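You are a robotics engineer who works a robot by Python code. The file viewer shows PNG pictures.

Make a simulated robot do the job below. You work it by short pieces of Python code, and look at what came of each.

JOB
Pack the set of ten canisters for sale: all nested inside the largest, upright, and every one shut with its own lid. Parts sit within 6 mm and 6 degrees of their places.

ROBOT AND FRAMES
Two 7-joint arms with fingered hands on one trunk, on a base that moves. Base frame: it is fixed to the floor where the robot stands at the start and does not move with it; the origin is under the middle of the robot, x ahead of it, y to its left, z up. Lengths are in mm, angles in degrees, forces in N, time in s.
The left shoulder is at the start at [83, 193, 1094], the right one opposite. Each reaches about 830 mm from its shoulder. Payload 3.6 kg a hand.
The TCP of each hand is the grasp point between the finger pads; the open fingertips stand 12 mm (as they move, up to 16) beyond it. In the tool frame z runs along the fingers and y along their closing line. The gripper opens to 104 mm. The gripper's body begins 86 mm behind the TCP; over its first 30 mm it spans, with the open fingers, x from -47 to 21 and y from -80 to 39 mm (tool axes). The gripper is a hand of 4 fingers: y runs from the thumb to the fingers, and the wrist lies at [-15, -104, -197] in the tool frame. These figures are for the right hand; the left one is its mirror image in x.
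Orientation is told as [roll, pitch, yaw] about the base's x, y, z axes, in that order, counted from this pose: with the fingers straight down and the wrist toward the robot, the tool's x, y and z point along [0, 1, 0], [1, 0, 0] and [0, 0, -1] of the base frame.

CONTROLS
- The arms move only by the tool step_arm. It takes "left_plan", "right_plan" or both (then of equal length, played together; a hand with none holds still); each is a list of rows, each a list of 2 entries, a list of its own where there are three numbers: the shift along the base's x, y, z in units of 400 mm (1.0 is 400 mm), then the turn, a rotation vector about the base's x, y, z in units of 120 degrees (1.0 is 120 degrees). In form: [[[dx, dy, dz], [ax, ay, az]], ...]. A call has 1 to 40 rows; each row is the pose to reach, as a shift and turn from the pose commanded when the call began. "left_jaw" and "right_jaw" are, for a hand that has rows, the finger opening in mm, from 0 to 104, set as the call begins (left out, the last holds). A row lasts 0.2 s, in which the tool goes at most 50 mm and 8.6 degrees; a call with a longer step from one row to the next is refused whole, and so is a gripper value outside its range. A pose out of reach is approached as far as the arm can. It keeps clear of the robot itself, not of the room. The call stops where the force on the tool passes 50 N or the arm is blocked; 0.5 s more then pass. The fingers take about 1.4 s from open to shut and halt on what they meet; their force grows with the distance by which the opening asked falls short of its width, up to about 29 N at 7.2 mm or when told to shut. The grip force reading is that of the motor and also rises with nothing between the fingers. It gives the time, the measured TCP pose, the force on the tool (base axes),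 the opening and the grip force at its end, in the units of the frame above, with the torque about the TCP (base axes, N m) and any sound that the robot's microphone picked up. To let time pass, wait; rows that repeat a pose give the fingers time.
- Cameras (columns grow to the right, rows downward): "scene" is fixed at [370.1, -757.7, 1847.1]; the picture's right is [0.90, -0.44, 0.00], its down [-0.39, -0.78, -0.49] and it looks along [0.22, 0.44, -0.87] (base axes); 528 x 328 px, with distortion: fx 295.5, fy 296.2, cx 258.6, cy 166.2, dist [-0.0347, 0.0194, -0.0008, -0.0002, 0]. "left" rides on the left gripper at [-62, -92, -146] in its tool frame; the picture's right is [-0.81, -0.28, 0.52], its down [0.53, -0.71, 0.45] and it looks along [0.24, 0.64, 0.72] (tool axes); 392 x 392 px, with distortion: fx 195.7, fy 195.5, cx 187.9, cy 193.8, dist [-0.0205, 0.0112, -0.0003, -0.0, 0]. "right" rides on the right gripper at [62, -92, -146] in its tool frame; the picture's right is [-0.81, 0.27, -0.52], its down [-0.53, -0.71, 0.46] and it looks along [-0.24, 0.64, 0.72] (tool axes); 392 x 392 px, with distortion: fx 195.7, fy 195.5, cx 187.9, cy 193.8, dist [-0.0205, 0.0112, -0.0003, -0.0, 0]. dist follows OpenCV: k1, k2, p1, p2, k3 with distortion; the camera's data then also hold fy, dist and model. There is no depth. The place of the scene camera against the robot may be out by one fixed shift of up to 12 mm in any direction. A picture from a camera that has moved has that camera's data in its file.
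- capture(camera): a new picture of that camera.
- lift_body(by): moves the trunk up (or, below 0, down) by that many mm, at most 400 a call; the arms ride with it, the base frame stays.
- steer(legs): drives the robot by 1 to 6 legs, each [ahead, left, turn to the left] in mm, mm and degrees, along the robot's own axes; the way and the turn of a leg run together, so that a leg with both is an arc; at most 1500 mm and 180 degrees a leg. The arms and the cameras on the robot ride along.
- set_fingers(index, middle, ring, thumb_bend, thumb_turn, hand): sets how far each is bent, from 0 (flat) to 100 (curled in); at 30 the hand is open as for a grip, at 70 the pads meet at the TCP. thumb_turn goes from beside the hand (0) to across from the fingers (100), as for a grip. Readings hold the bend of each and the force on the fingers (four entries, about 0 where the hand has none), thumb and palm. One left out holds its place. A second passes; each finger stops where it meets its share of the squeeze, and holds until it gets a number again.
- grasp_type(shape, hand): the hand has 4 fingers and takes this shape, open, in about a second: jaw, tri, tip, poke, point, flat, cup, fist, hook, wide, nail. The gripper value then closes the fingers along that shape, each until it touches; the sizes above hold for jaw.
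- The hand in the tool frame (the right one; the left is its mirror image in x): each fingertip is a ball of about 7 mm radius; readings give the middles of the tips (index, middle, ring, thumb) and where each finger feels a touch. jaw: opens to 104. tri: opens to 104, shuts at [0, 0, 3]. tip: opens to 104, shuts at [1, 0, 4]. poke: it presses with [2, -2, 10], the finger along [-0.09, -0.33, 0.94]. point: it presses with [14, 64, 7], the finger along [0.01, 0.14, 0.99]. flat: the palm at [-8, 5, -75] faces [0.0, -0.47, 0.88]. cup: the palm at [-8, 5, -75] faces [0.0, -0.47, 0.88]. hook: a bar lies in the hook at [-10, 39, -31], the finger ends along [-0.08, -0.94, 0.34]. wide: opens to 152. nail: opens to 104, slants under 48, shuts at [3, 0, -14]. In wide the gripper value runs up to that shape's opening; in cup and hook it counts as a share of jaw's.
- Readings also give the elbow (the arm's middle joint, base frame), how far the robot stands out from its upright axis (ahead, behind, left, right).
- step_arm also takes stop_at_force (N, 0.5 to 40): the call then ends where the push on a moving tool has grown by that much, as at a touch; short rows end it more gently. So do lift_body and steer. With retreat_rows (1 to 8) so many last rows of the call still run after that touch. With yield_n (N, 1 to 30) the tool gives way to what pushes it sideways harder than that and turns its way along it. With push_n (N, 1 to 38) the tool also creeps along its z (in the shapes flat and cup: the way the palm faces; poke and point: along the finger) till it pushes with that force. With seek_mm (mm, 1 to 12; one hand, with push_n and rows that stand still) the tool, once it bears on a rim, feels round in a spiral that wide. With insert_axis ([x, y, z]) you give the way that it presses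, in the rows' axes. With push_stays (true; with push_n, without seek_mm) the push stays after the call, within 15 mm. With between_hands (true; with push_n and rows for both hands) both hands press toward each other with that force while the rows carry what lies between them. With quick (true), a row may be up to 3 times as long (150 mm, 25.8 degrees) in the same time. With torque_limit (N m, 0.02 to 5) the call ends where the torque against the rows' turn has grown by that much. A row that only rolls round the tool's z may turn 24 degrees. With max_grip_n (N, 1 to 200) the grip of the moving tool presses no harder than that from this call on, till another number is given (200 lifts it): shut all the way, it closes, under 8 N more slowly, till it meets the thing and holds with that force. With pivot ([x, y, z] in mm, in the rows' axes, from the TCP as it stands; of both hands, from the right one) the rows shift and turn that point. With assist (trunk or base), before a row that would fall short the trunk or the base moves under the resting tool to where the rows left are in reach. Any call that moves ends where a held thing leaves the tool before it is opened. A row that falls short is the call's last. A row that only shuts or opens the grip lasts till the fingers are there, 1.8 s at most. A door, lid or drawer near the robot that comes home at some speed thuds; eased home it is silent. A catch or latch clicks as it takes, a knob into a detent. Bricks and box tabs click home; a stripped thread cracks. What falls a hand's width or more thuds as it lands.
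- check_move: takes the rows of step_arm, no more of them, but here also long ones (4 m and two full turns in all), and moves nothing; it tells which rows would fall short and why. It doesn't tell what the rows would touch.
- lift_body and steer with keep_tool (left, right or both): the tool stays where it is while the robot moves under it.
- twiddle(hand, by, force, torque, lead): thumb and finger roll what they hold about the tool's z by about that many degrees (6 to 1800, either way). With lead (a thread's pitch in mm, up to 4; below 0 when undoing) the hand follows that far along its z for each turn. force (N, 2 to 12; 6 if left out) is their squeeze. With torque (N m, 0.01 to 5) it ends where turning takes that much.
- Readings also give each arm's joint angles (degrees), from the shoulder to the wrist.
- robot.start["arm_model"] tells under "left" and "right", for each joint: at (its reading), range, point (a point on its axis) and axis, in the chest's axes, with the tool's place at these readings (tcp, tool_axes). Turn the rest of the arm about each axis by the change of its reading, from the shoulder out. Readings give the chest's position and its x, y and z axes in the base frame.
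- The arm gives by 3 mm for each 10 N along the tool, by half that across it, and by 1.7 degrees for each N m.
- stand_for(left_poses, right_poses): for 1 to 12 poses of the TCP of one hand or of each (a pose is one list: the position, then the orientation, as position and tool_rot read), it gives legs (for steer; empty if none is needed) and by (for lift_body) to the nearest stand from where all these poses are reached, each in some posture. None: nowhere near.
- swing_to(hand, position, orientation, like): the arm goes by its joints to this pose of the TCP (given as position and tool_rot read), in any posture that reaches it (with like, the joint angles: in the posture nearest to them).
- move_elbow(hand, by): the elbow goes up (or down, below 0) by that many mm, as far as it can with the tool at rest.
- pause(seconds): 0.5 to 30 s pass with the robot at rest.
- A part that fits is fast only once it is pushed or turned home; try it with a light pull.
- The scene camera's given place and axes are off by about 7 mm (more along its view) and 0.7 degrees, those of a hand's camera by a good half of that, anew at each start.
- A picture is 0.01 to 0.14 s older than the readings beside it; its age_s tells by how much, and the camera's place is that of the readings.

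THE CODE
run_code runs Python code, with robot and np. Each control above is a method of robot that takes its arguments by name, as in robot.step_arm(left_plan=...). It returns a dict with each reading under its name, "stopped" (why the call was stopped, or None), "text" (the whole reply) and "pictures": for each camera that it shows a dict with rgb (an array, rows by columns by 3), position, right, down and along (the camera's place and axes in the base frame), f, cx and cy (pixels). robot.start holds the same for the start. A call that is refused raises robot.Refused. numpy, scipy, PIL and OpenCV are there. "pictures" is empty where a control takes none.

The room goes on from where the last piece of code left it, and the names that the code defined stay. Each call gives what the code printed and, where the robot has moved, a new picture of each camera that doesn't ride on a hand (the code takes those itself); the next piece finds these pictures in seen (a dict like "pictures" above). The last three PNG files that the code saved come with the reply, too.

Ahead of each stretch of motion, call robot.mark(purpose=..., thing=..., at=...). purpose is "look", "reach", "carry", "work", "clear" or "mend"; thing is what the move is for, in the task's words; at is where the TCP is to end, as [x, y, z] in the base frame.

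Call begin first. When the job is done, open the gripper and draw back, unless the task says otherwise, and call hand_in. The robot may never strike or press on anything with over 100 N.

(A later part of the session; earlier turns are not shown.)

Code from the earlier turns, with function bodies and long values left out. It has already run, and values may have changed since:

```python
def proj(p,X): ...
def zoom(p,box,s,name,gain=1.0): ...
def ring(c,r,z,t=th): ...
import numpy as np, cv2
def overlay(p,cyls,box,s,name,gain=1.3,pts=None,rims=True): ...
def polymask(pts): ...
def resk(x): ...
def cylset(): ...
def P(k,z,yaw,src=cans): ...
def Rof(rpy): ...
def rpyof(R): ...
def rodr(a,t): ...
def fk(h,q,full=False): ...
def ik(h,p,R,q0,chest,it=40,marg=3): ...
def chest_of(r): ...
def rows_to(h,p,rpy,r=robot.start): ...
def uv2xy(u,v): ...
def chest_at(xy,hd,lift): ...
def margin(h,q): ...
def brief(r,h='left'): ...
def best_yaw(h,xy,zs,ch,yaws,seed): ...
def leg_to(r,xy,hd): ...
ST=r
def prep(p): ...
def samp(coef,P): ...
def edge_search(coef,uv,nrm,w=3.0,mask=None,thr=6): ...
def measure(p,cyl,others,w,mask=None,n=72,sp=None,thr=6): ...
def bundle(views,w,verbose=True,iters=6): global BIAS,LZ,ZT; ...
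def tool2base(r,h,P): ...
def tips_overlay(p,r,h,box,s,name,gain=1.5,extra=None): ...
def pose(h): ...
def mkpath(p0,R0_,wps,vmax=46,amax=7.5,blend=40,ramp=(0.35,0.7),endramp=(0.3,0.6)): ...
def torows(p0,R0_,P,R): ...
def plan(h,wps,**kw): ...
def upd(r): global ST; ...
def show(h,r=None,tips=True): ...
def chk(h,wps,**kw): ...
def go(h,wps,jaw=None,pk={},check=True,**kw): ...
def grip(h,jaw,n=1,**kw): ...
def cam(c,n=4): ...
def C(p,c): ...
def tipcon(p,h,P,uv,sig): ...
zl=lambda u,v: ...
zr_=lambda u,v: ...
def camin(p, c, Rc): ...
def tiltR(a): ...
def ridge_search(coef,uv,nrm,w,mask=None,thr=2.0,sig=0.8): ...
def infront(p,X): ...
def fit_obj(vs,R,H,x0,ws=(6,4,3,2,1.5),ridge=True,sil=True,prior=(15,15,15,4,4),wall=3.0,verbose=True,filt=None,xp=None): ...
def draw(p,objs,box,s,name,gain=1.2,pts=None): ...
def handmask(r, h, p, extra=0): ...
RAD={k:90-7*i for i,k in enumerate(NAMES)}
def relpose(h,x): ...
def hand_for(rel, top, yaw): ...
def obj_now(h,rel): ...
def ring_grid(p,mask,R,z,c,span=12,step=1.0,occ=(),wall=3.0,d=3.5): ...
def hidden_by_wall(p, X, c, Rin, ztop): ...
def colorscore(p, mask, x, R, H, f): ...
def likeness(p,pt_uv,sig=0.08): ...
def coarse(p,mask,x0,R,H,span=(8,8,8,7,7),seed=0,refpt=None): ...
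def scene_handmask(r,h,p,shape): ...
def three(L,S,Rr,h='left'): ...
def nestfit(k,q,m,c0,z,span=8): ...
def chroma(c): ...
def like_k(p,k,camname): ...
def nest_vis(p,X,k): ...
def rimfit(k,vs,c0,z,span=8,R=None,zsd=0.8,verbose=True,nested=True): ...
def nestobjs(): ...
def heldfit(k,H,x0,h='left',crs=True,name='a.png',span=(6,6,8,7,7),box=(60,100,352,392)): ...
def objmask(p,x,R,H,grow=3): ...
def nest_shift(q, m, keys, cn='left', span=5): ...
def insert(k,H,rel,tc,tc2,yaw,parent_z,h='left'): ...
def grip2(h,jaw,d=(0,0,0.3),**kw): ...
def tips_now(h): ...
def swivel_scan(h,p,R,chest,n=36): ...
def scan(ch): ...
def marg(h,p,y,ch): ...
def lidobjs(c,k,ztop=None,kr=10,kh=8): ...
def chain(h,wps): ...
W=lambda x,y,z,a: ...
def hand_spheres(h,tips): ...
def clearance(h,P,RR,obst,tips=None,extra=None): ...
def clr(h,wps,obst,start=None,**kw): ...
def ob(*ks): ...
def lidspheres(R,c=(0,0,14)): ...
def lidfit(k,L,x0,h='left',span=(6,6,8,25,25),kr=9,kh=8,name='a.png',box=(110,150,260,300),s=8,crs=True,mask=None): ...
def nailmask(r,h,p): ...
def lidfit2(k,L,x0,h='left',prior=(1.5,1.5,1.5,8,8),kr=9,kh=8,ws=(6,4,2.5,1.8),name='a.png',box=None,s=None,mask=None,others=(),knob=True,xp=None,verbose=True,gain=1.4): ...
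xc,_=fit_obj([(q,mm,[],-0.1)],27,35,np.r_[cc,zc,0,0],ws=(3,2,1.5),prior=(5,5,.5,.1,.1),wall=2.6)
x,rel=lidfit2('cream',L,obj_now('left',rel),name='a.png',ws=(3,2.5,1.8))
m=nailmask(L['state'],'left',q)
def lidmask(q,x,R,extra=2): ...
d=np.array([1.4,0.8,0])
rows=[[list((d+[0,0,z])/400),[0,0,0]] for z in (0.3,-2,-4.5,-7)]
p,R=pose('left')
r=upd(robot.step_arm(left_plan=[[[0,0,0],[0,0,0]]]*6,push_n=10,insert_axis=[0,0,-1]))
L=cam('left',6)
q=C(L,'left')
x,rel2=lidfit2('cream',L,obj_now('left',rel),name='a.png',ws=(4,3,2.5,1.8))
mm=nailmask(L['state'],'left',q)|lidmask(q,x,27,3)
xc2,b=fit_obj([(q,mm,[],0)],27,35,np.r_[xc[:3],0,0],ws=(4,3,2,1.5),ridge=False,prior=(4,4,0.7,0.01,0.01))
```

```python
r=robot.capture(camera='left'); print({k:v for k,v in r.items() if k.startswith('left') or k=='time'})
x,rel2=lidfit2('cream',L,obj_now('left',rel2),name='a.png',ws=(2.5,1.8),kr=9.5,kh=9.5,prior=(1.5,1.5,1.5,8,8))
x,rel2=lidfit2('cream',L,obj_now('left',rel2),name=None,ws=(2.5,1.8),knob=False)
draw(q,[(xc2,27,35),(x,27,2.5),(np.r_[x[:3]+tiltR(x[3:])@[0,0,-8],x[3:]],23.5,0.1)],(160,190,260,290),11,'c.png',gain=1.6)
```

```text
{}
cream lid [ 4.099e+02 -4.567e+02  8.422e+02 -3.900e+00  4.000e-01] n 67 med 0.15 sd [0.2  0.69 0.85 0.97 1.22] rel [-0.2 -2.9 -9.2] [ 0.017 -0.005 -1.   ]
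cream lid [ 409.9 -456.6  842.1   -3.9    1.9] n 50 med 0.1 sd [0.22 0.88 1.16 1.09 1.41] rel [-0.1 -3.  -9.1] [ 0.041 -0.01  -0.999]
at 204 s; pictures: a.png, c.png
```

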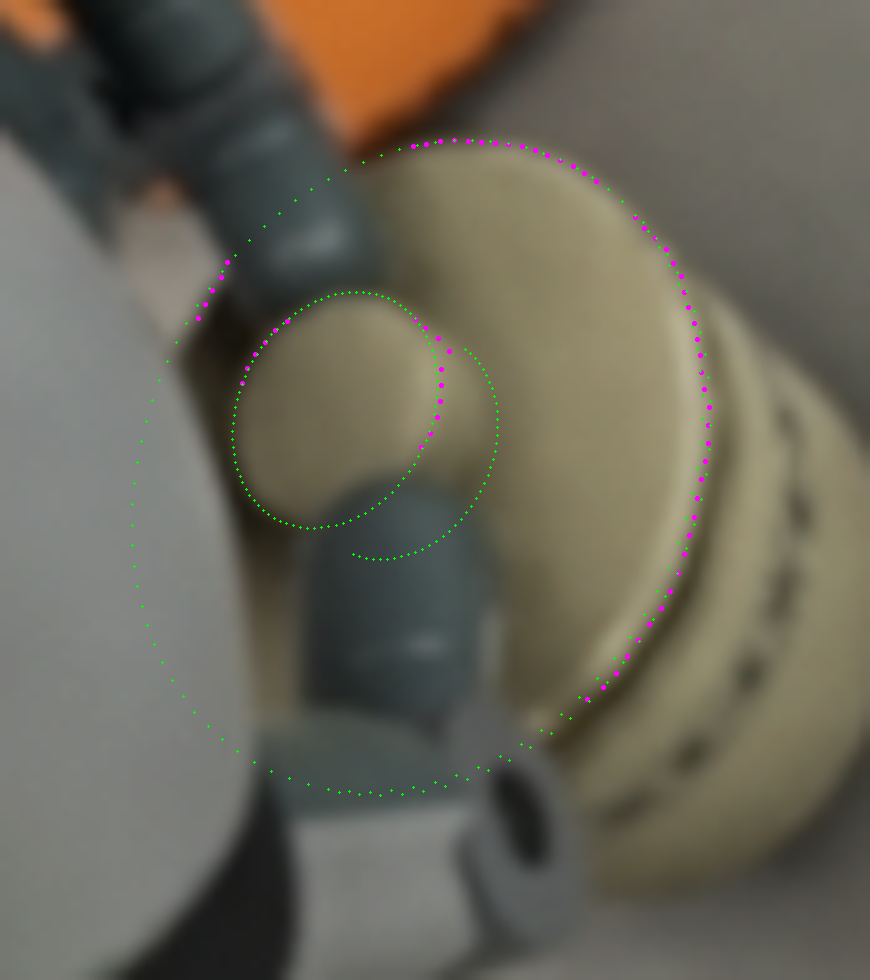

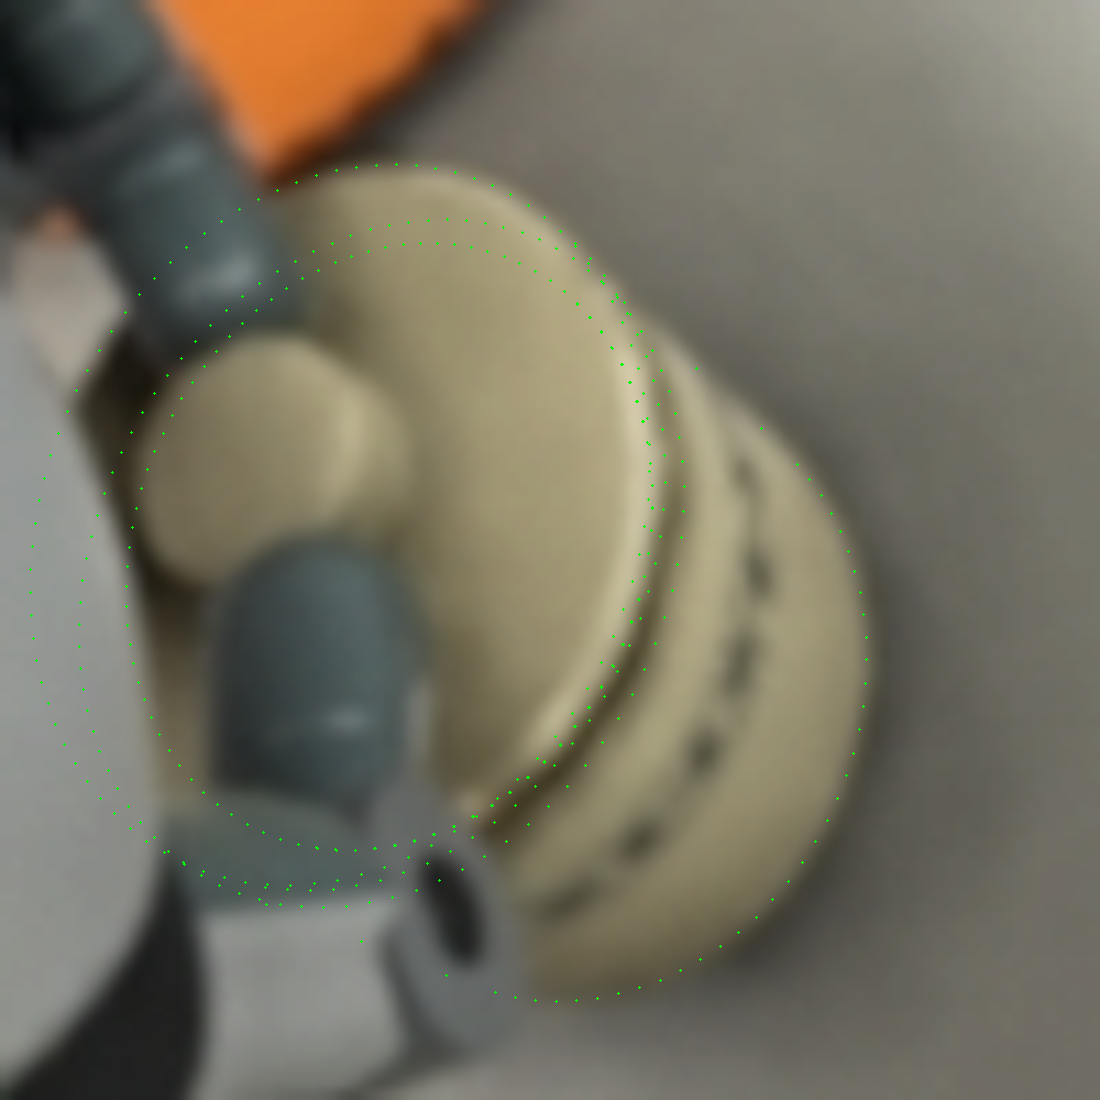

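```python
p,R=pose('left')
robot.mark(purpose='carry',thing='centre the cream lid on its canister',at=(p+[0.8,2,-4]).round().tolist())
rows=[[list(np.array(d)/400),[0,0,0]] for d in ([0,0,3],[0,0,5],[0.7,2.0,5])]
r=upd(robot.step_arm(left_plan=rows)); show('left')
L=cam('left',6); q=C(L,'left')
x,rel2=lidfit2('cream',L,obj_now('left',rel2),name=None,ws=(4,3,2.5,1.8),kr=9.5,kh=9.5)
mm=nailmask(L['state'],'left',q)|lidmask(q,x,27,3)
xc2,b=fit_obj([(q,mm,[],0)],27,35,np.r_[xc2[:3],0,0],ws=(4,3,2,1.5),ridge=False,prior=(4,4,0.7,0.01,0.01))
zoom(L,(160,190,260,290),11,'b.png',1.6)
```

```text
t 205.1 stop: None | left [412.3, -458.6, 833.8] [1.1, -3.2, -100.0] F [0.7, 0.4, 0.6] T [-0.05, 0.01, -0.03] w 14.4 gf 5.2 ff [4.7, 0.0, 0.0, 0.1, 4.3, 0.1]
   tips [[-3.1, 11.8, -14.8], [8.0, -3.0, -56.6], [24.6, -5.0, -64.3], [-2.2, -16.7, -13.2]] bend [74.0, 100.0, 100.0, 50.0, 100.0] q [68.3, 16.5, -79.8, 118.2, 31.3, -67.7, 21.3] elbow [569.1, -93.6, 974.3]
   extra {'left_touch': [[-1.4, 7.8, -12.2], None, None, [-2.2, -11.3, -15.0]], "left joints allow a turn about the tool's z of": [200.0, -90.0]}
cream lid [ 408.5 -455.7  842.4   -3.4    1.5] n 86 med 0.18 sd [0.2  0.54 0.71 0.87 1.03] rel [-4.1 -1.7 -8.8] [ 0.034 -0.007 -0.999]
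top [ 409.1 -455.5  834.8] tilt [0. 0.] bottom [ 409.1 -455.5  799.8] n 35 med 0.12 sd [0.22 0.34 0.69 0.01 0.01]
at 205 s; pictures: scene, b.png
```

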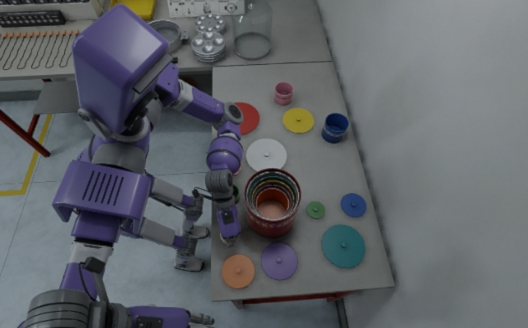

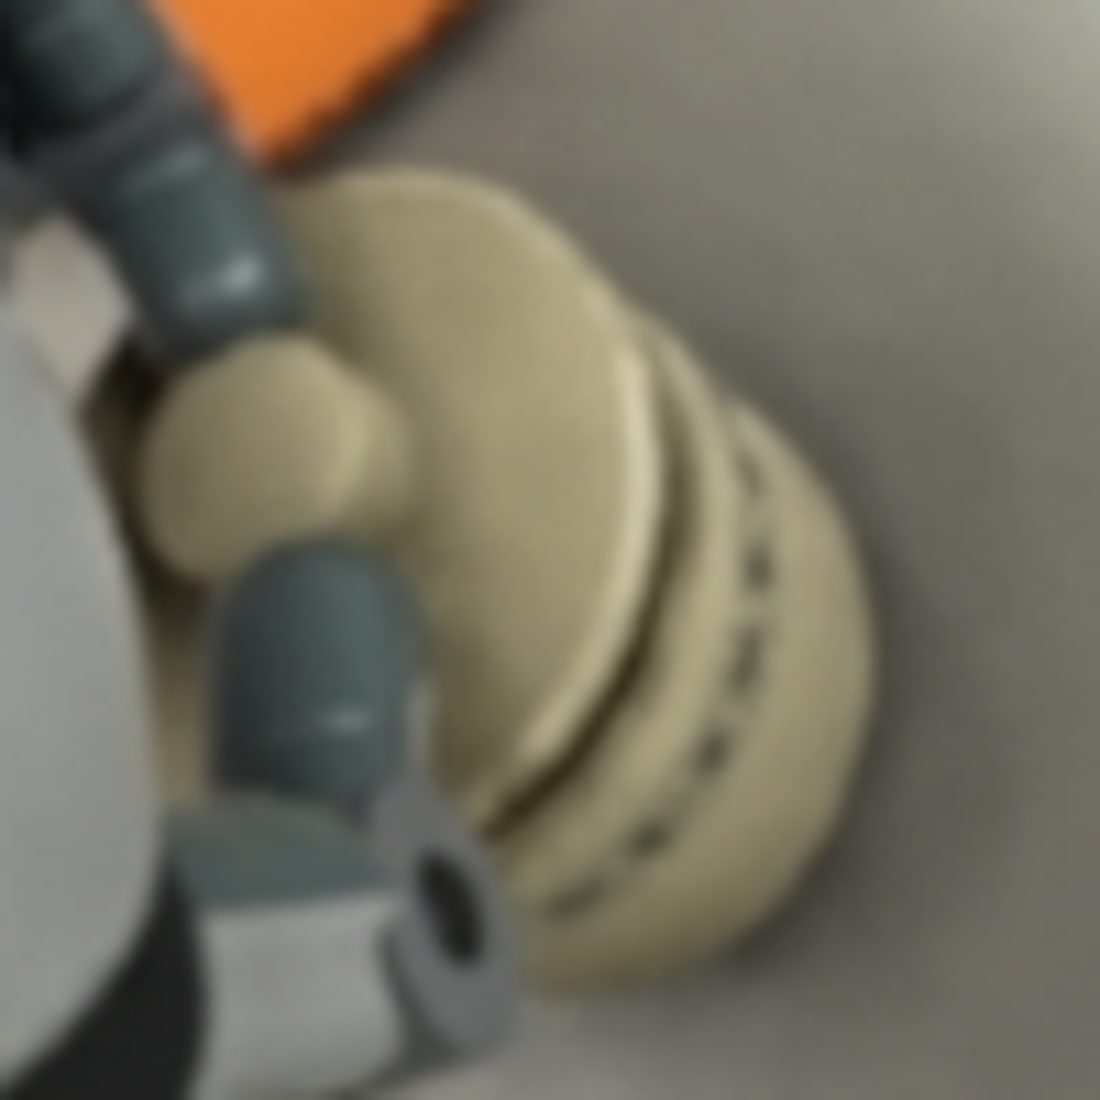

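```python
p,R=pose('left')
piv=R@np.array([-3.3,-2.4,-8.8])+np.array([0.4,0.92,0])*23+[0,0,-8]
rv=np.array([3.4,-1.2,0])
rows=[[[0,0,z/400],list(rv*f/120)] for f,z in ((0.35,0),(0.7,-0.3),(1,-0.8),(1,-2.5),(1,-4.5),(1,-6.5))]
r=upd(robot.step_arm(left_plan=rows,pivot=[float(v) for v in piv],stop_at_force=4)); show('left')
L=cam('left',6); q=C(L,'left')
x,rel2=lidfit2('cream',L,obj_now('left',rel),name=None,ws=(5,3,2.5,1.8),kr=9.5,kh=9.5)
mm=nailmask(L['state'],'left',q)|lidmask(q,x,27,3)
xc2,b=fit_obj([(q,mm,[],0)],27,35,np.r_[xc2[:3],0,0],ws=(4,3,2,1.5),ridge=False,prior=(4,4,0.7,0.01,0.01))
zoom(L,(160,190,260,290),11,'b.png',1.6)
```

```text
t 206.3 stop: stopped in row 3 (left hand): the force on the tool changed by as much as was asked; the commanded pose now lies on the row's line, as far along as the tool got | left [412.6, -458.7, 834.2] [1.8, -0.8, -100.0] F [0.4, 0.3, 1.4] T [-0.02, 0.02, 0.0] w 14.7 gf 4.9 ff [5.5, 0.0, 0.1, 0.0, 4.8, 0.1]
   tips [[-3.6, 12.7, -13.5], [8.0, -3.0, -56.6], [24.6, -5.0, -64.3], [-2.0, -16.9, -15.1]] bend [74.0, 100.0, 100.0, 50.0, 100.0] q [69.3, 15.1, -80.0, 117.5, 32.1, -70.4, 21.4] elbow [567.8, -100.8, 975.2]
   extra {'left_touch': [[-3.9, 8.8, -13.4], None, None, [-3.1, -10.9, -15.2]], "left joints allow a turn about the tool's z of": [170.0, -90.0], 'stopped in row 3 (left hand)': "the force on the tool changed by as much as was asked; the commanded pose now lies on the row's line, as far along as the tool got"}
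cream lid [ 4.092e+02 -4.553e+02  8.424e+02  4.000e-01  6.000e-01] n 82 med 0.18 sd [0.22 0.56 0.77 0.89 1.01] rel [-3.7 -2.6 -8.4] [ 0.043  0.019 -0.999]
top [ 409.7 -454.7  835. ] tilt [ 0. -0.] bottom [ 409.7 -454.7  800. ] n 37 med 0.07 sd [0.21 0.3  0.68 0.01 0.01]
at 206 s; pictures: scene, b.png
```

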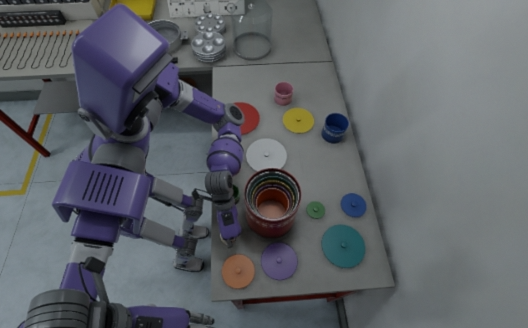

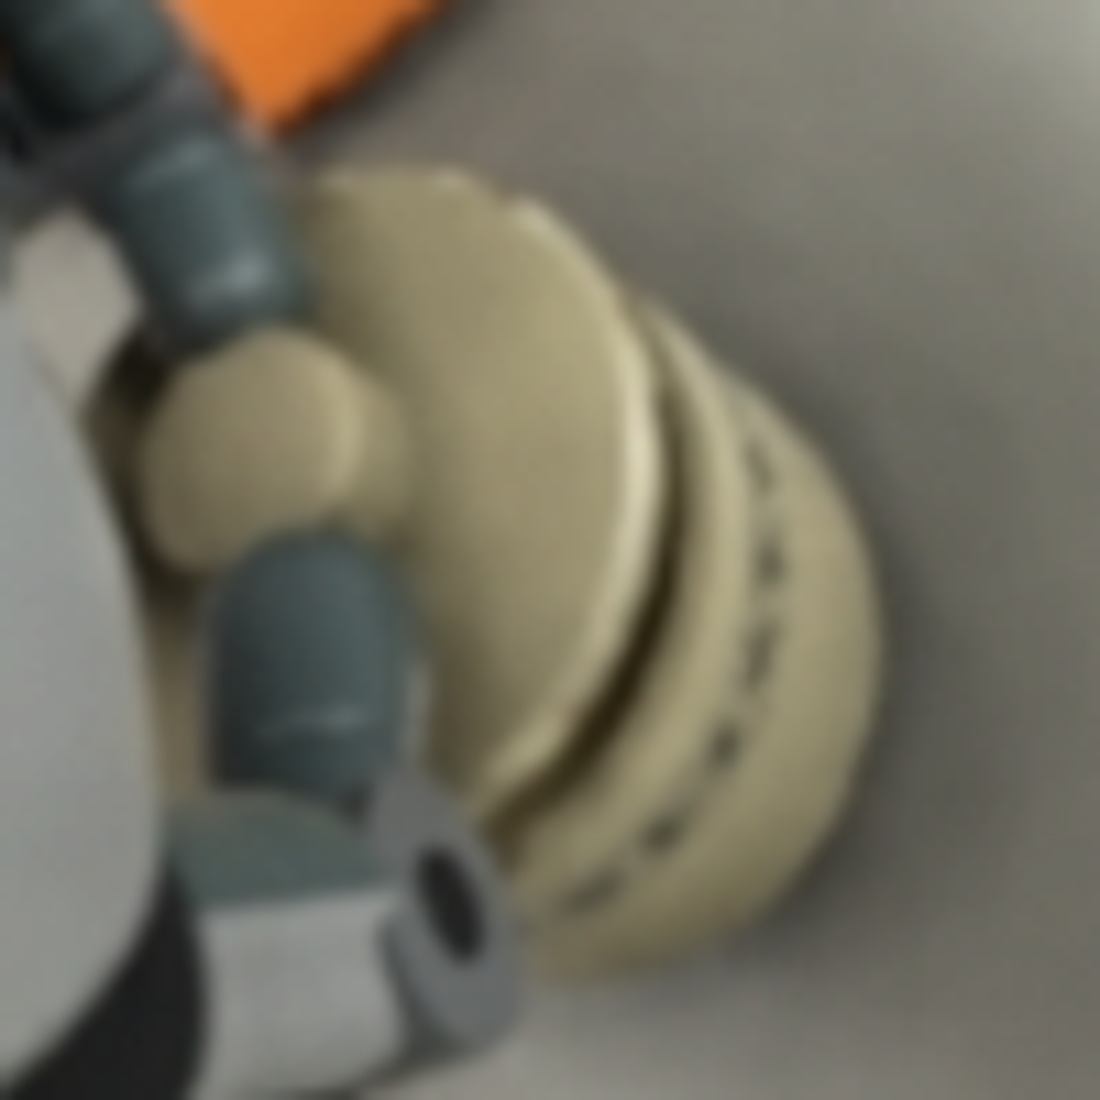

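```python
p,R=pose('left')
robot.mark(purpose='work',thing='press the cream lid home',at=(p+[0,0,-5]).round().tolist())
r=upd(robot.step_arm(left_plan=[[[0,0,0],[0,0,0]]]*7,push_n=22,insert_axis=[0,0,-1])); show('left')
L=cam('left',6); q=C(L,'left')
x,rel2=lidfit2('cream',L,obj_now('left',rel2),name=None,ws=(5,3,2.5,1.8),kr=9.5,kh=9.5)
mm=nailmask(L['state'],'left',q)|lidmask(q,x,27,3)
xc2,b=fit_obj([(q,mm,[],0)],27,35,np.r_[xc2[:3],0,0],ws=(4,3,2,1.5),ridge=False,prior=(4,4,0.7,0.01,0.01))
zoom(L,(160,190,260,290),11,'b.png',1.6)
```

```text
t 207.9 stop: None | left [410.4, -461.2, 830.2] [1.9, -1.7, -100.0] F [1.4, 3.1, 22.3] T [-0.27, 0.1, -0.07] w 16.9 gf 5.3 ff [24.1, 0.1, 0.1, 0.0, 13.3, 0.1]
   tips [[-3.6, 11.3, -16.7], [8.0, -3.0, -56.6], [24.6, -5.0, -64.3], [-2.5, -17.5, -15.8]] bend [75.0, 100.0, 100.0, 50.0, 100.0] q [68.7, 15.1, -80.2, 116.8, 31.3, -69.0, 21.0] elbow [564.5, -102.4, 969.7]
   extra {'left_mean force': [0.9, 1.7, 16.74], 'left_touch': [[-5.0, 13.4, -11.6], None, None, [-2.5, -12.3, -14.1]], 'right_mean force': [-0.1, -0.09, -0.11], "left joints allow a turn about the tool's z of": [170.0, -90.0]}
cream lid [ 4.077e+02 -4.582e+02  8.390e+02 -4.000e+00 -1.000e-01] n 81 med 0.16 sd [0.2  0.58 0.79 0.89 0.98] rel [-2.9 -2.3 -9. ] [ 0.019 -0.04  -0.999]
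top [ 407.7 -456.6  835.1] tilt [0. 0.] bottom [ 407.7 -456.6  800.1] n 35 med 0.08 sd [0.21 0.32 0.68 0.01 0.01]
at 208 s; pictures: scene, b.png
```

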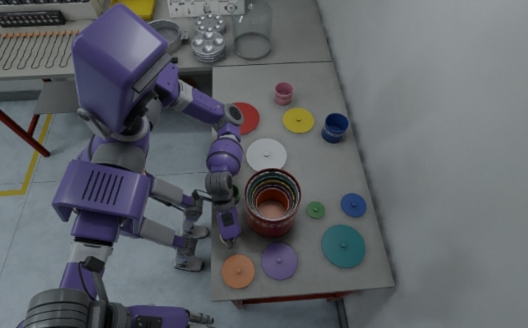

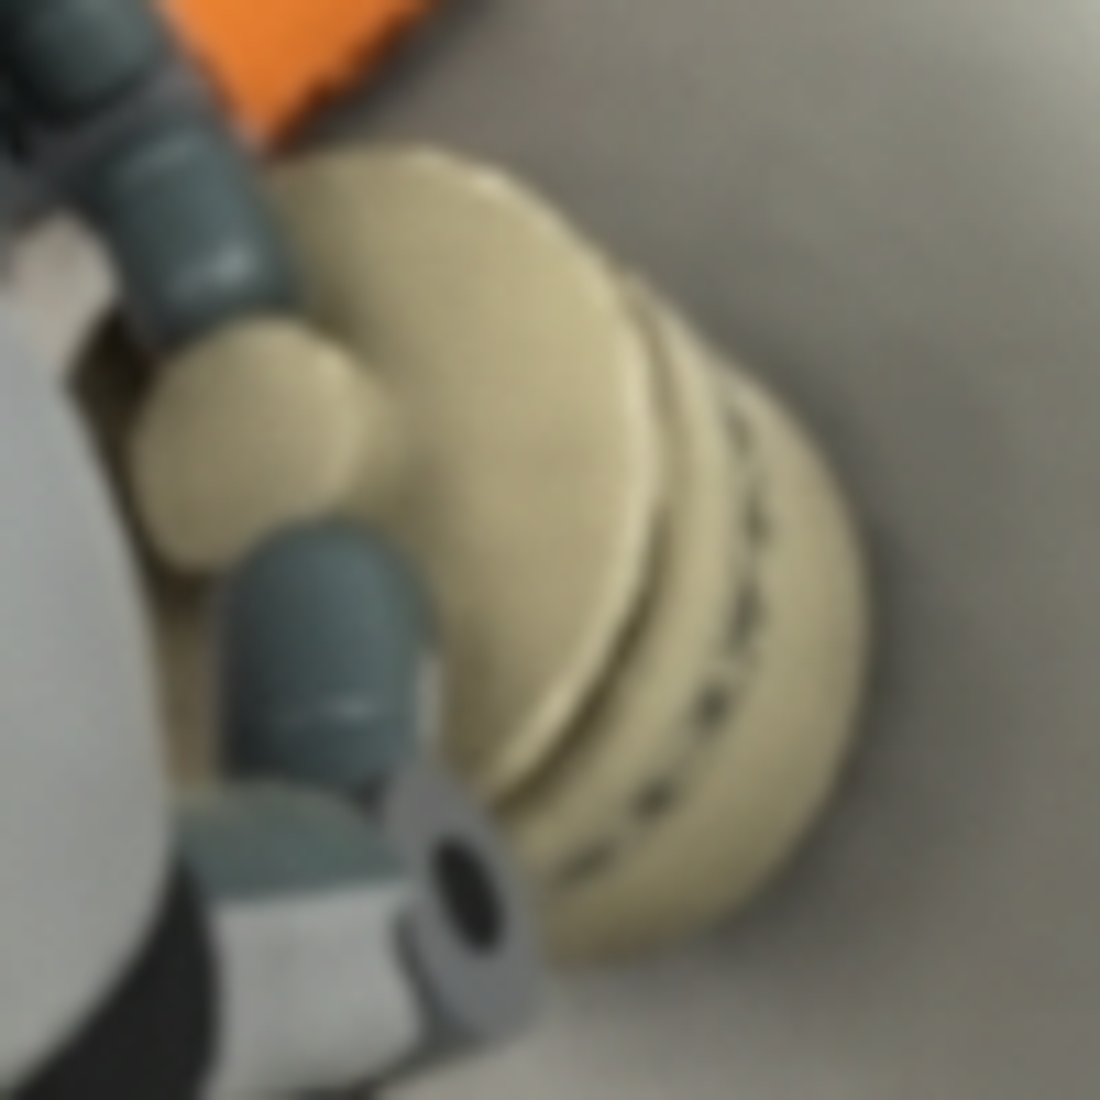

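```python
p,R=pose('left')
robot.mark(purpose='mend',thing='re-centre the cream lid on its canister',at=(p+[0,2,4]).round().tolist())
rows=[[list(np.array(d)/400),[0,0,0]] for d in ([0,0,5],[0,0,9.5],[0,0,12])]
r=upd(robot.step_arm(left_plan=rows)); show('left')
def look_lid(k,relx,xc0,H,box=(160,190,260,290),s=11):
    global L,q
    L=cam('left',6); q=C(L,'left')
    x,r2=lidfit2(k,L,obj_now('left',relx),name=None,ws=(5,3,2.5,1.8),kr=9.5,kh=9.5)
    mm=nailmask(L['state'],'left',q)|lidmask(q,x,RAD[k],3)
    xc,b=fit_obj([(q,mm,[],0)],RAD[k],H,np.r_[xc0[:2],799.8+H,0,0],ws=(4,3,2,1.5),ridge=False,prior=(4,4,0.7,0.01,0.01))
    zoom(L,box,s,'b.png',1.6); print('offset lid-can',(x[:3]-xc[:3]).round(1))
    return x,r2,xc
x,rel2,xc2=look_lid('cream',rel2,xc2,35)
```

```text
t 208.9 stop: None | left [410.0, -458.7, 832.1] [1.9, -0.8, -100.1] F [0.9, -0.6, 2.9] T [-0.08, 0.0, -0.01] w 15.0 gf 5.5 ff [8.6, 0.0, 0.0, 0.1, 4.7, 0.0]
   tips [[-3.4, 12.9, -15.3], [8.0, -3.0, -56.6], [24.6, -5.0, -64.3], [-3.1, -17.2, -14.5]] bend [74.0, 100.0, 100.0, 50.0, 100.0] q [69.0, 14.9, -80.0, 117.3, 31.9, -70.6, 21.3] elbow [569.3, -101.4, 970.9]
   extra {'left_touch': [[-4.4, 9.1, -12.2], None, None, [-3.5, -10.9, -15.3]], "left joints allow a turn about the tool's z of": [170.0, -90.0]}
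cream lid [ 409.9 -456.6  841.6   -3.5    1. ] n 64 med 0.19 sd [0.22 0.67 0.91 1.07 1.46] rel [-0.1 -1.9 -9.5] [ 0.039 -0.049 -0.998]
top [ 410.3 -456.2  834.8] tilt [ 0. -0.] bottom [ 410.3 -456.2  799.8] n 33 med 0.08 sd [0.22 0.33 0.69 0.01 0.01]
offset lid-can [-0.3 -0.4  6.7]
at 209 s; pictures: scene, b.png
```

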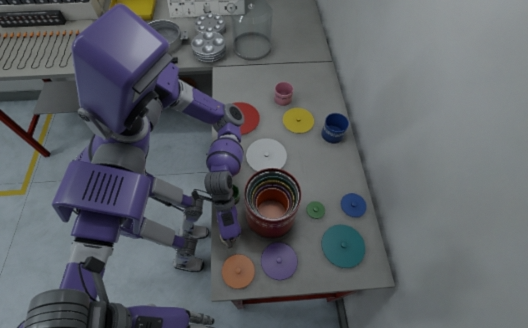

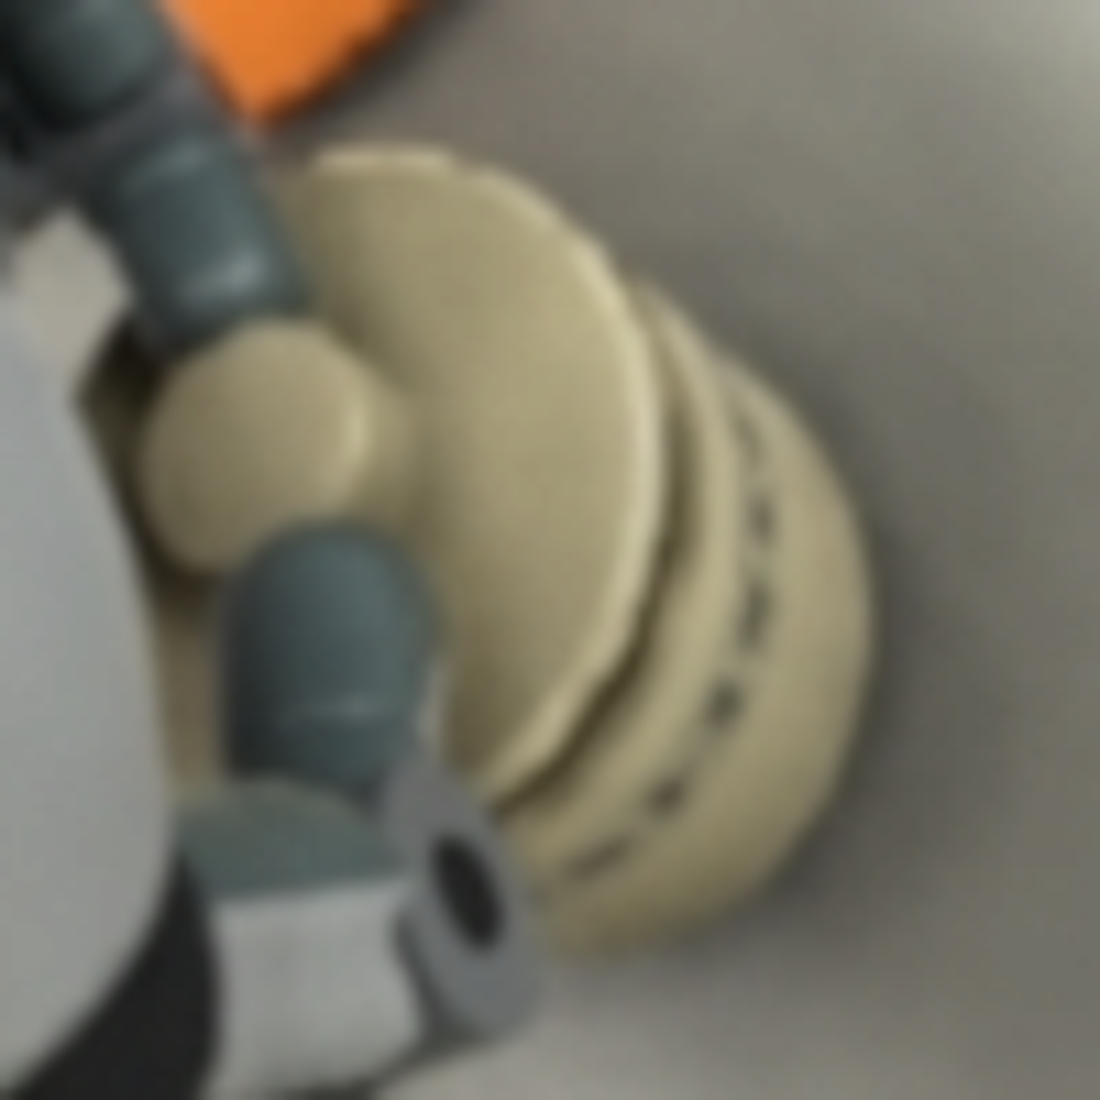

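```python
rows=[[list(np.array(d)/400),[0,0,0]] for d in ([0,0,2.5],[0,0,3.4],[0.2,1.0,3.4],[0.6,2.8,3.4])]
r=upd(robot.step_arm(left_plan=rows)); show('left')
x,rel2,xc2=look_lid('cream',rel2,xc2,35)
```

```text
t 210.2 stop: None | left [412.4, -456.1, 835.3] [2.0, -0.4, -100.0] F [0.5, -0.7, 0.6] T [0.04, 0.02, -0.02] w 14.5 gf 4.8 ff [5.0, 0.0, 0.1, 0.0, 5.2, 0.0]
   tips [[-3.0, 13.1, -14.2], [8.0, -3.0, -56.6], [24.6, -5.0, -64.3], [-3.6, -15.8, -15.3]] bend [74.0, 100.0, 100.0, 50.0, 100.0] q [69.2, 15.2, -79.8, 117.9, 32.2, -71.3, 21.4] elbow [569.7, -101.5, 975.9]
   extra {'left_touch': [[-2.5, 8.5, -13.5], None, None, [-2.4, -11.5, -14.8]], "left joints allow a turn about the tool's z of": [180.0, -90.0]}
cream lid [ 408.7 -454.4  843.8    2.    -1.3] n 84 med 0.18 sd [0.21 0.54 0.77 0.84 0.91] rel [-3.6 -0.9 -8.6] [ 0.019  0.045 -0.999]
top [ 408.7 -456.7  834.9] tilt [0. 0.] bottom [ 408.7 -456.7  799.9] n 35 med 0.1 sd [0.22 0.31 0.68 0.01 0.01]
offset lid-can [0.1 2.3 8.9]
at 210 s; pictures: scene, b.png
```

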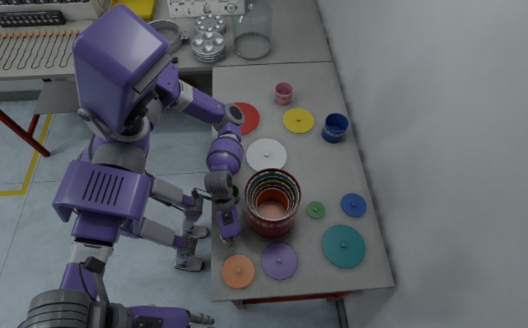

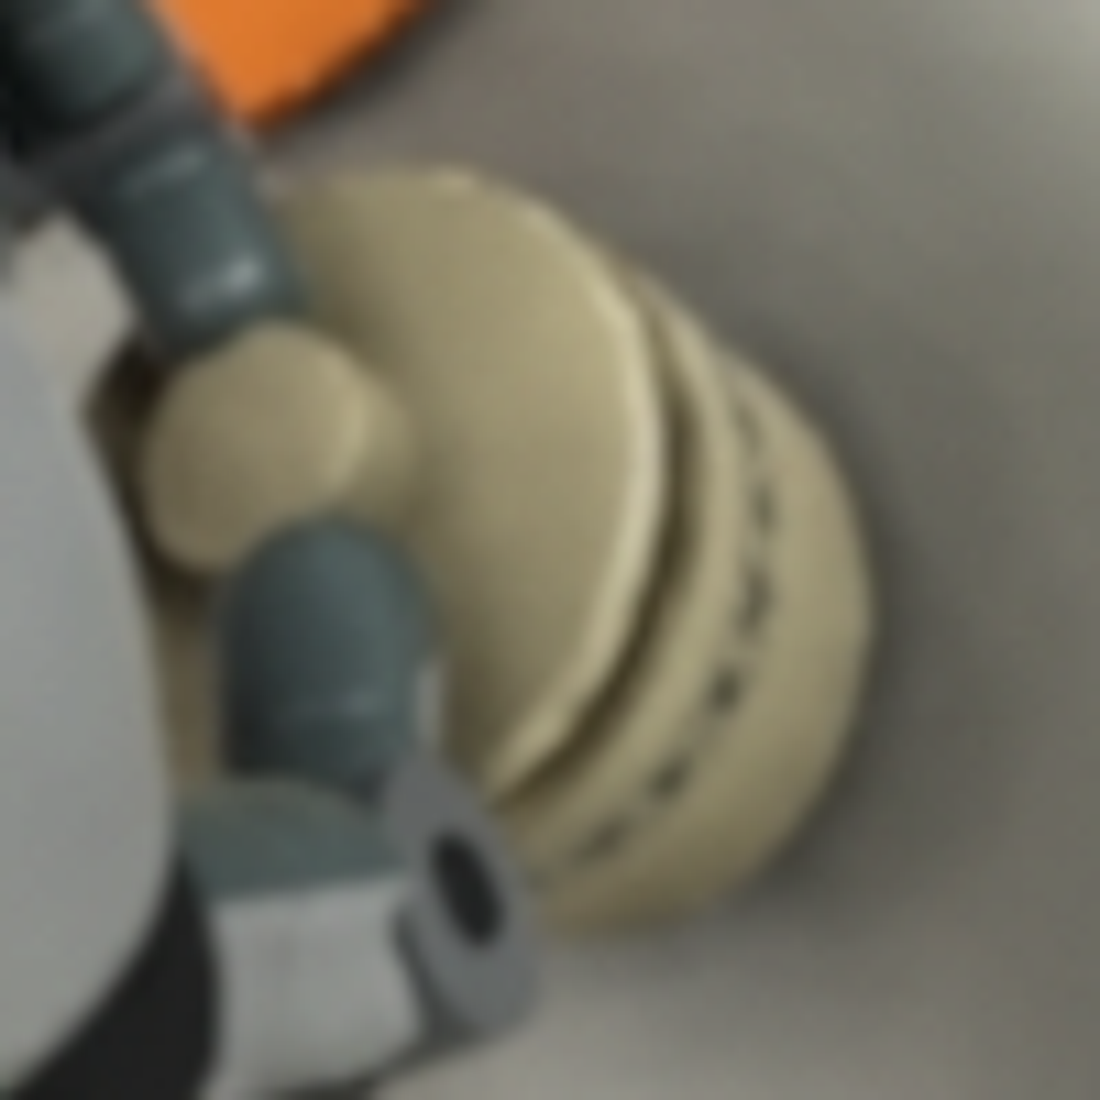

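```python
rows=[[list(np.array(d)/400),[0,0,0]] for d in ([0,-0.9,0],[0,-0.9,-2],[0,-0.9,-4],[0,-0.9,-6],[0,-0.9,-8])]
r=upd(robot.step_arm(left_plan=rows,stop_at_force=2.5)); show('left')
x,rel2,xc2=look_lid('cream',rel2,xc2,35)
```

```text
t 211.8 stop: stopped in row 5 (left hand): the force on the tool changed by as much as was asked; the commanded pose now lies on the row's line, as far along as the tool got | left [411.8, -457.5, 831.7] [1.9, -0.4, -100.0] F [-0.5, 0.3, 1.0] T [0.02, 0.04, -0.02] w 13.6 gf 5.3 ff [5.3, 0.1, 0.0, 0.0, 6.4, 0.0]
   tips [[-3.0, 13.1, -14.2], [8.0, -3.0, -56.6], [24.6, -5.0, -64.3], [-2.8, -17.8, -14.0]] bend [74.0, 100.0, 100.0, 50.0, 100.0] q [68.9, 15.1, -80.0, 117.3, 31.9, -70.8, 21.1] elbow [568.9, -99.5, 972.4]
   extra {'left_touch': [[-3.2, 8.5, -13.3], None, None, [-2.6, -10.1, -13.3]], "left joints allow a turn about the tool's z of": [180.0, -90.0], 'stopped in row 5 (left hand)': "the force on the tool changed by as much as was asked; the commanded pose now lies on the row's line, as far along as the tool got"}
cream lid [ 410.1 -455.1  840.1    2.8   -0.9] n 77 med 0.19 sd [0.26 0.62 0.83 0.83 0.88] rel [-1.8 -2.  -8.5] [ 0.026  0.059 -0.998]
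top [ 410.9 -457.3  834.9] tilt [ 0. -0.] bottom [ 410.9 -457.3  799.9] n 32 med 0.08 sd [0.24 0.34 0.69 0.01 0.01]
offset lid-can [-0.8  2.2  5.3]
at 212 s; pictures: scene, b.png
```

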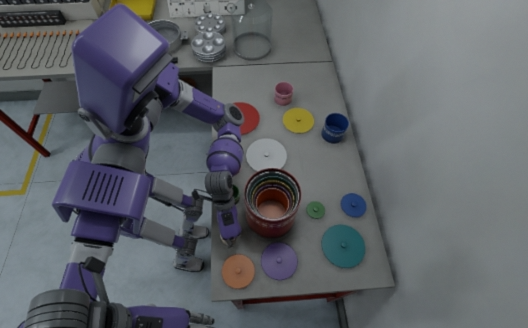

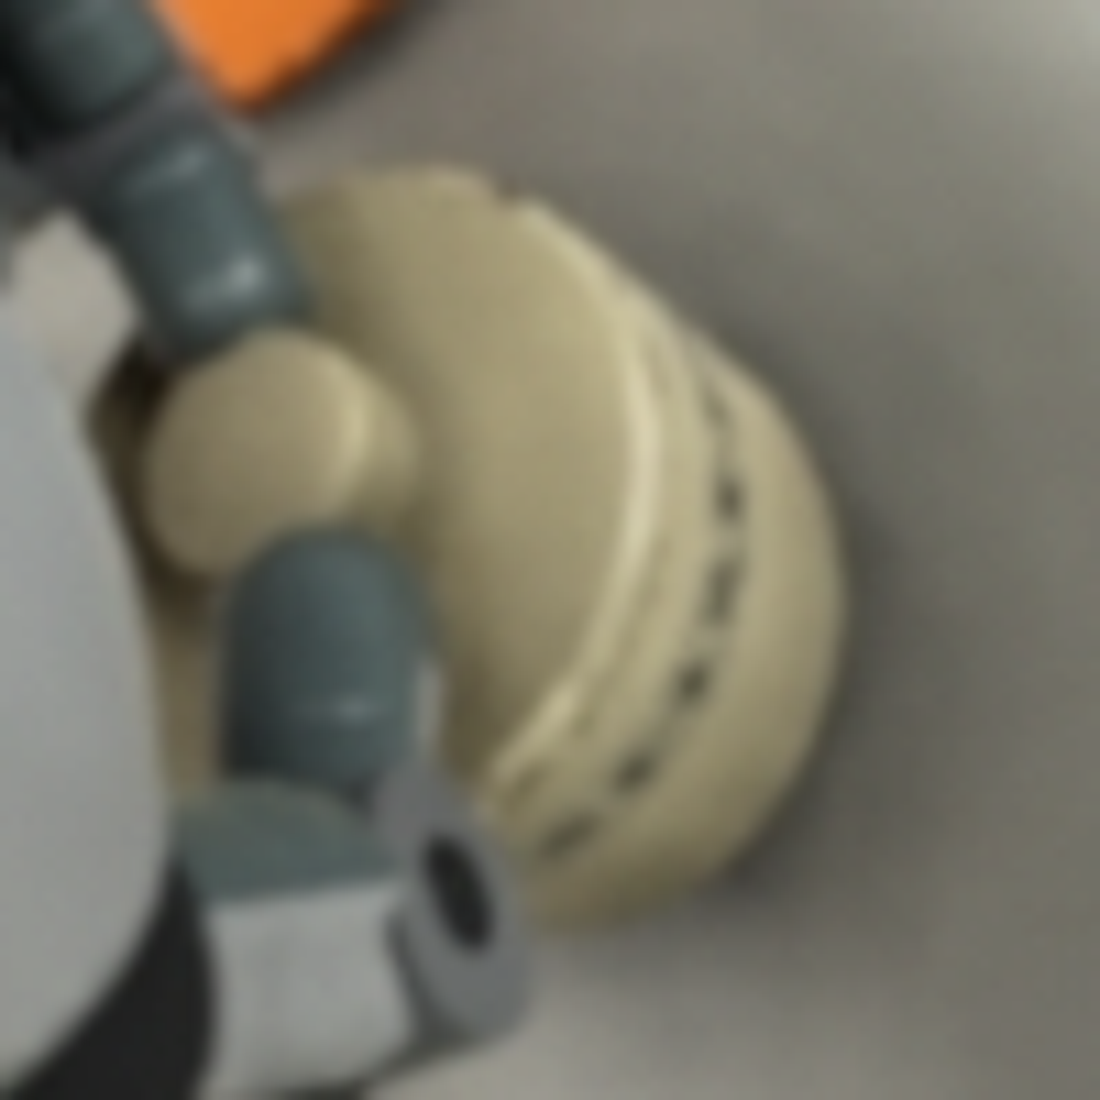

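```python
p,R=pose('left')
robot.mark(purpose='work',thing='press the cream lid home and try it with a light pull',at=p.round().tolist())
r=upd(robot.step_arm(left_plan=[[[0,0,0],[0,0,0]]]*5,push_n=15,insert_axis=[0,0,-1])); show('left')
x,rel2,xc2=look_lid('cream',rel2,xc2,35); zoom(L,(160,190,260,290),11,'a.png',1.6); Lseat=L
F=ST['left_force'][2]; up=0.62*F+2.6
rows=[[[0,0,z/400],[0,0,0]] for z in (up*0.45,up*0.8,up)]
r=upd(robot.step_arm(left_plan=rows)); show('left')
x,rel2,xc2=look_lid('cream',rel2,xc2,35)
```

```text
t 212.9 stop: None | left [412.7, -457.4, 829.2] [2.0, -0.7, -100.0] F [1.1, 1.4, 13.6] T [0.06, 0.0, 0.03] w 14.6 gf 4.6 ff [11.9, 0.0, 0.0, 0.0, 14.7, 0.1]
   tips [[-2.9, 13.5, -15.7], [8.0, -3.0, -56.6], [24.6, -5.0, -64.3], [-2.7, -16.4, -15.0]] bend [74.0, 100.0, 100.0, 50.0, 100.0] q [68.5, 15.3, -80.1, 117.0, 31.6, -70.0, 20.9] elbow [564.8, -101.1, 969.7]
   extra {'left_mean force': [0.54, 1.52, 11.55], 'left_touch': [[-4.8, 10.9, -11.3], None, None, [-0.8, -13.6, -11.1]], 'right_mean force': [-0.12, 0.22, 0.06], "left joints allow a turn about the tool's z of": [170.0, -90.0], 'heard': 'snap'}
cream lid [ 410.6 -455.9  837.1    4.9    1.9] n 82 med 0.25 sd [0.28 0.68 0.93 0.74 0.82] rel [-2.1 -1.  -8. ] [ 0.082  0.091 -0.993]
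top [ 410.3 -456.2  834.9] tilt [0. 0.] bottom [ 410.3 -456.2  799.9] n 34 med 0.1 sd [0.22 0.33 0.68 0.01 0.01]
offset lid-can [0.2 0.3 2.2]
t 213.8 stop: None | left [412.5, -457.3, 833.1] [2.0, -0.6, -100.0] F [-0.1, 0.8, -0.8] T [-0.01, 0.0, 0.0] w 13.6 gf 4.7 ff [5.2, 0.0, 0.0, 0.1, 6.0, 0.1]
   tips [[-3.1, 13.2, -14.8], [8.0, -3.0, -56.6], [24.6, -5.0, -64.3], [-3.0, -16.4, -14.3]] bend [74.0, 100.0, 100.0, 50.0, 100.0] q [68.9, 15.1, -79.8, 117.7, 32.0, -71.1, 21.1] elbow [567.0, -102.5, 972.5]
   extra {'left_touch': [[-2.1, 8.4, -12.8], None, None, [-2.7, -10.1, -13.8]], "left joints allow a turn about the tool's z of": [180.0, -90.0]}
cream lid [ 410.9 -456.1  839.7    3.6    1.8] n 74 med 0.23 sd [0.29 0.67 0.95 0.91 0.95] rel [-1.6 -0.8 -6.7] [ 0.077  0.066 -0.995]
top [ 411.1 -457.6  834.9] tilt [0. 0.] bottom [ 411.1 -457.6  799.9] n 34 med 0.08 sd [0.23 0.34 0.69 0.01 0.01]
offset lid-can [-0.2  1.5  4.8]
at 214 s; pictures: scene, a.png, b.png
```

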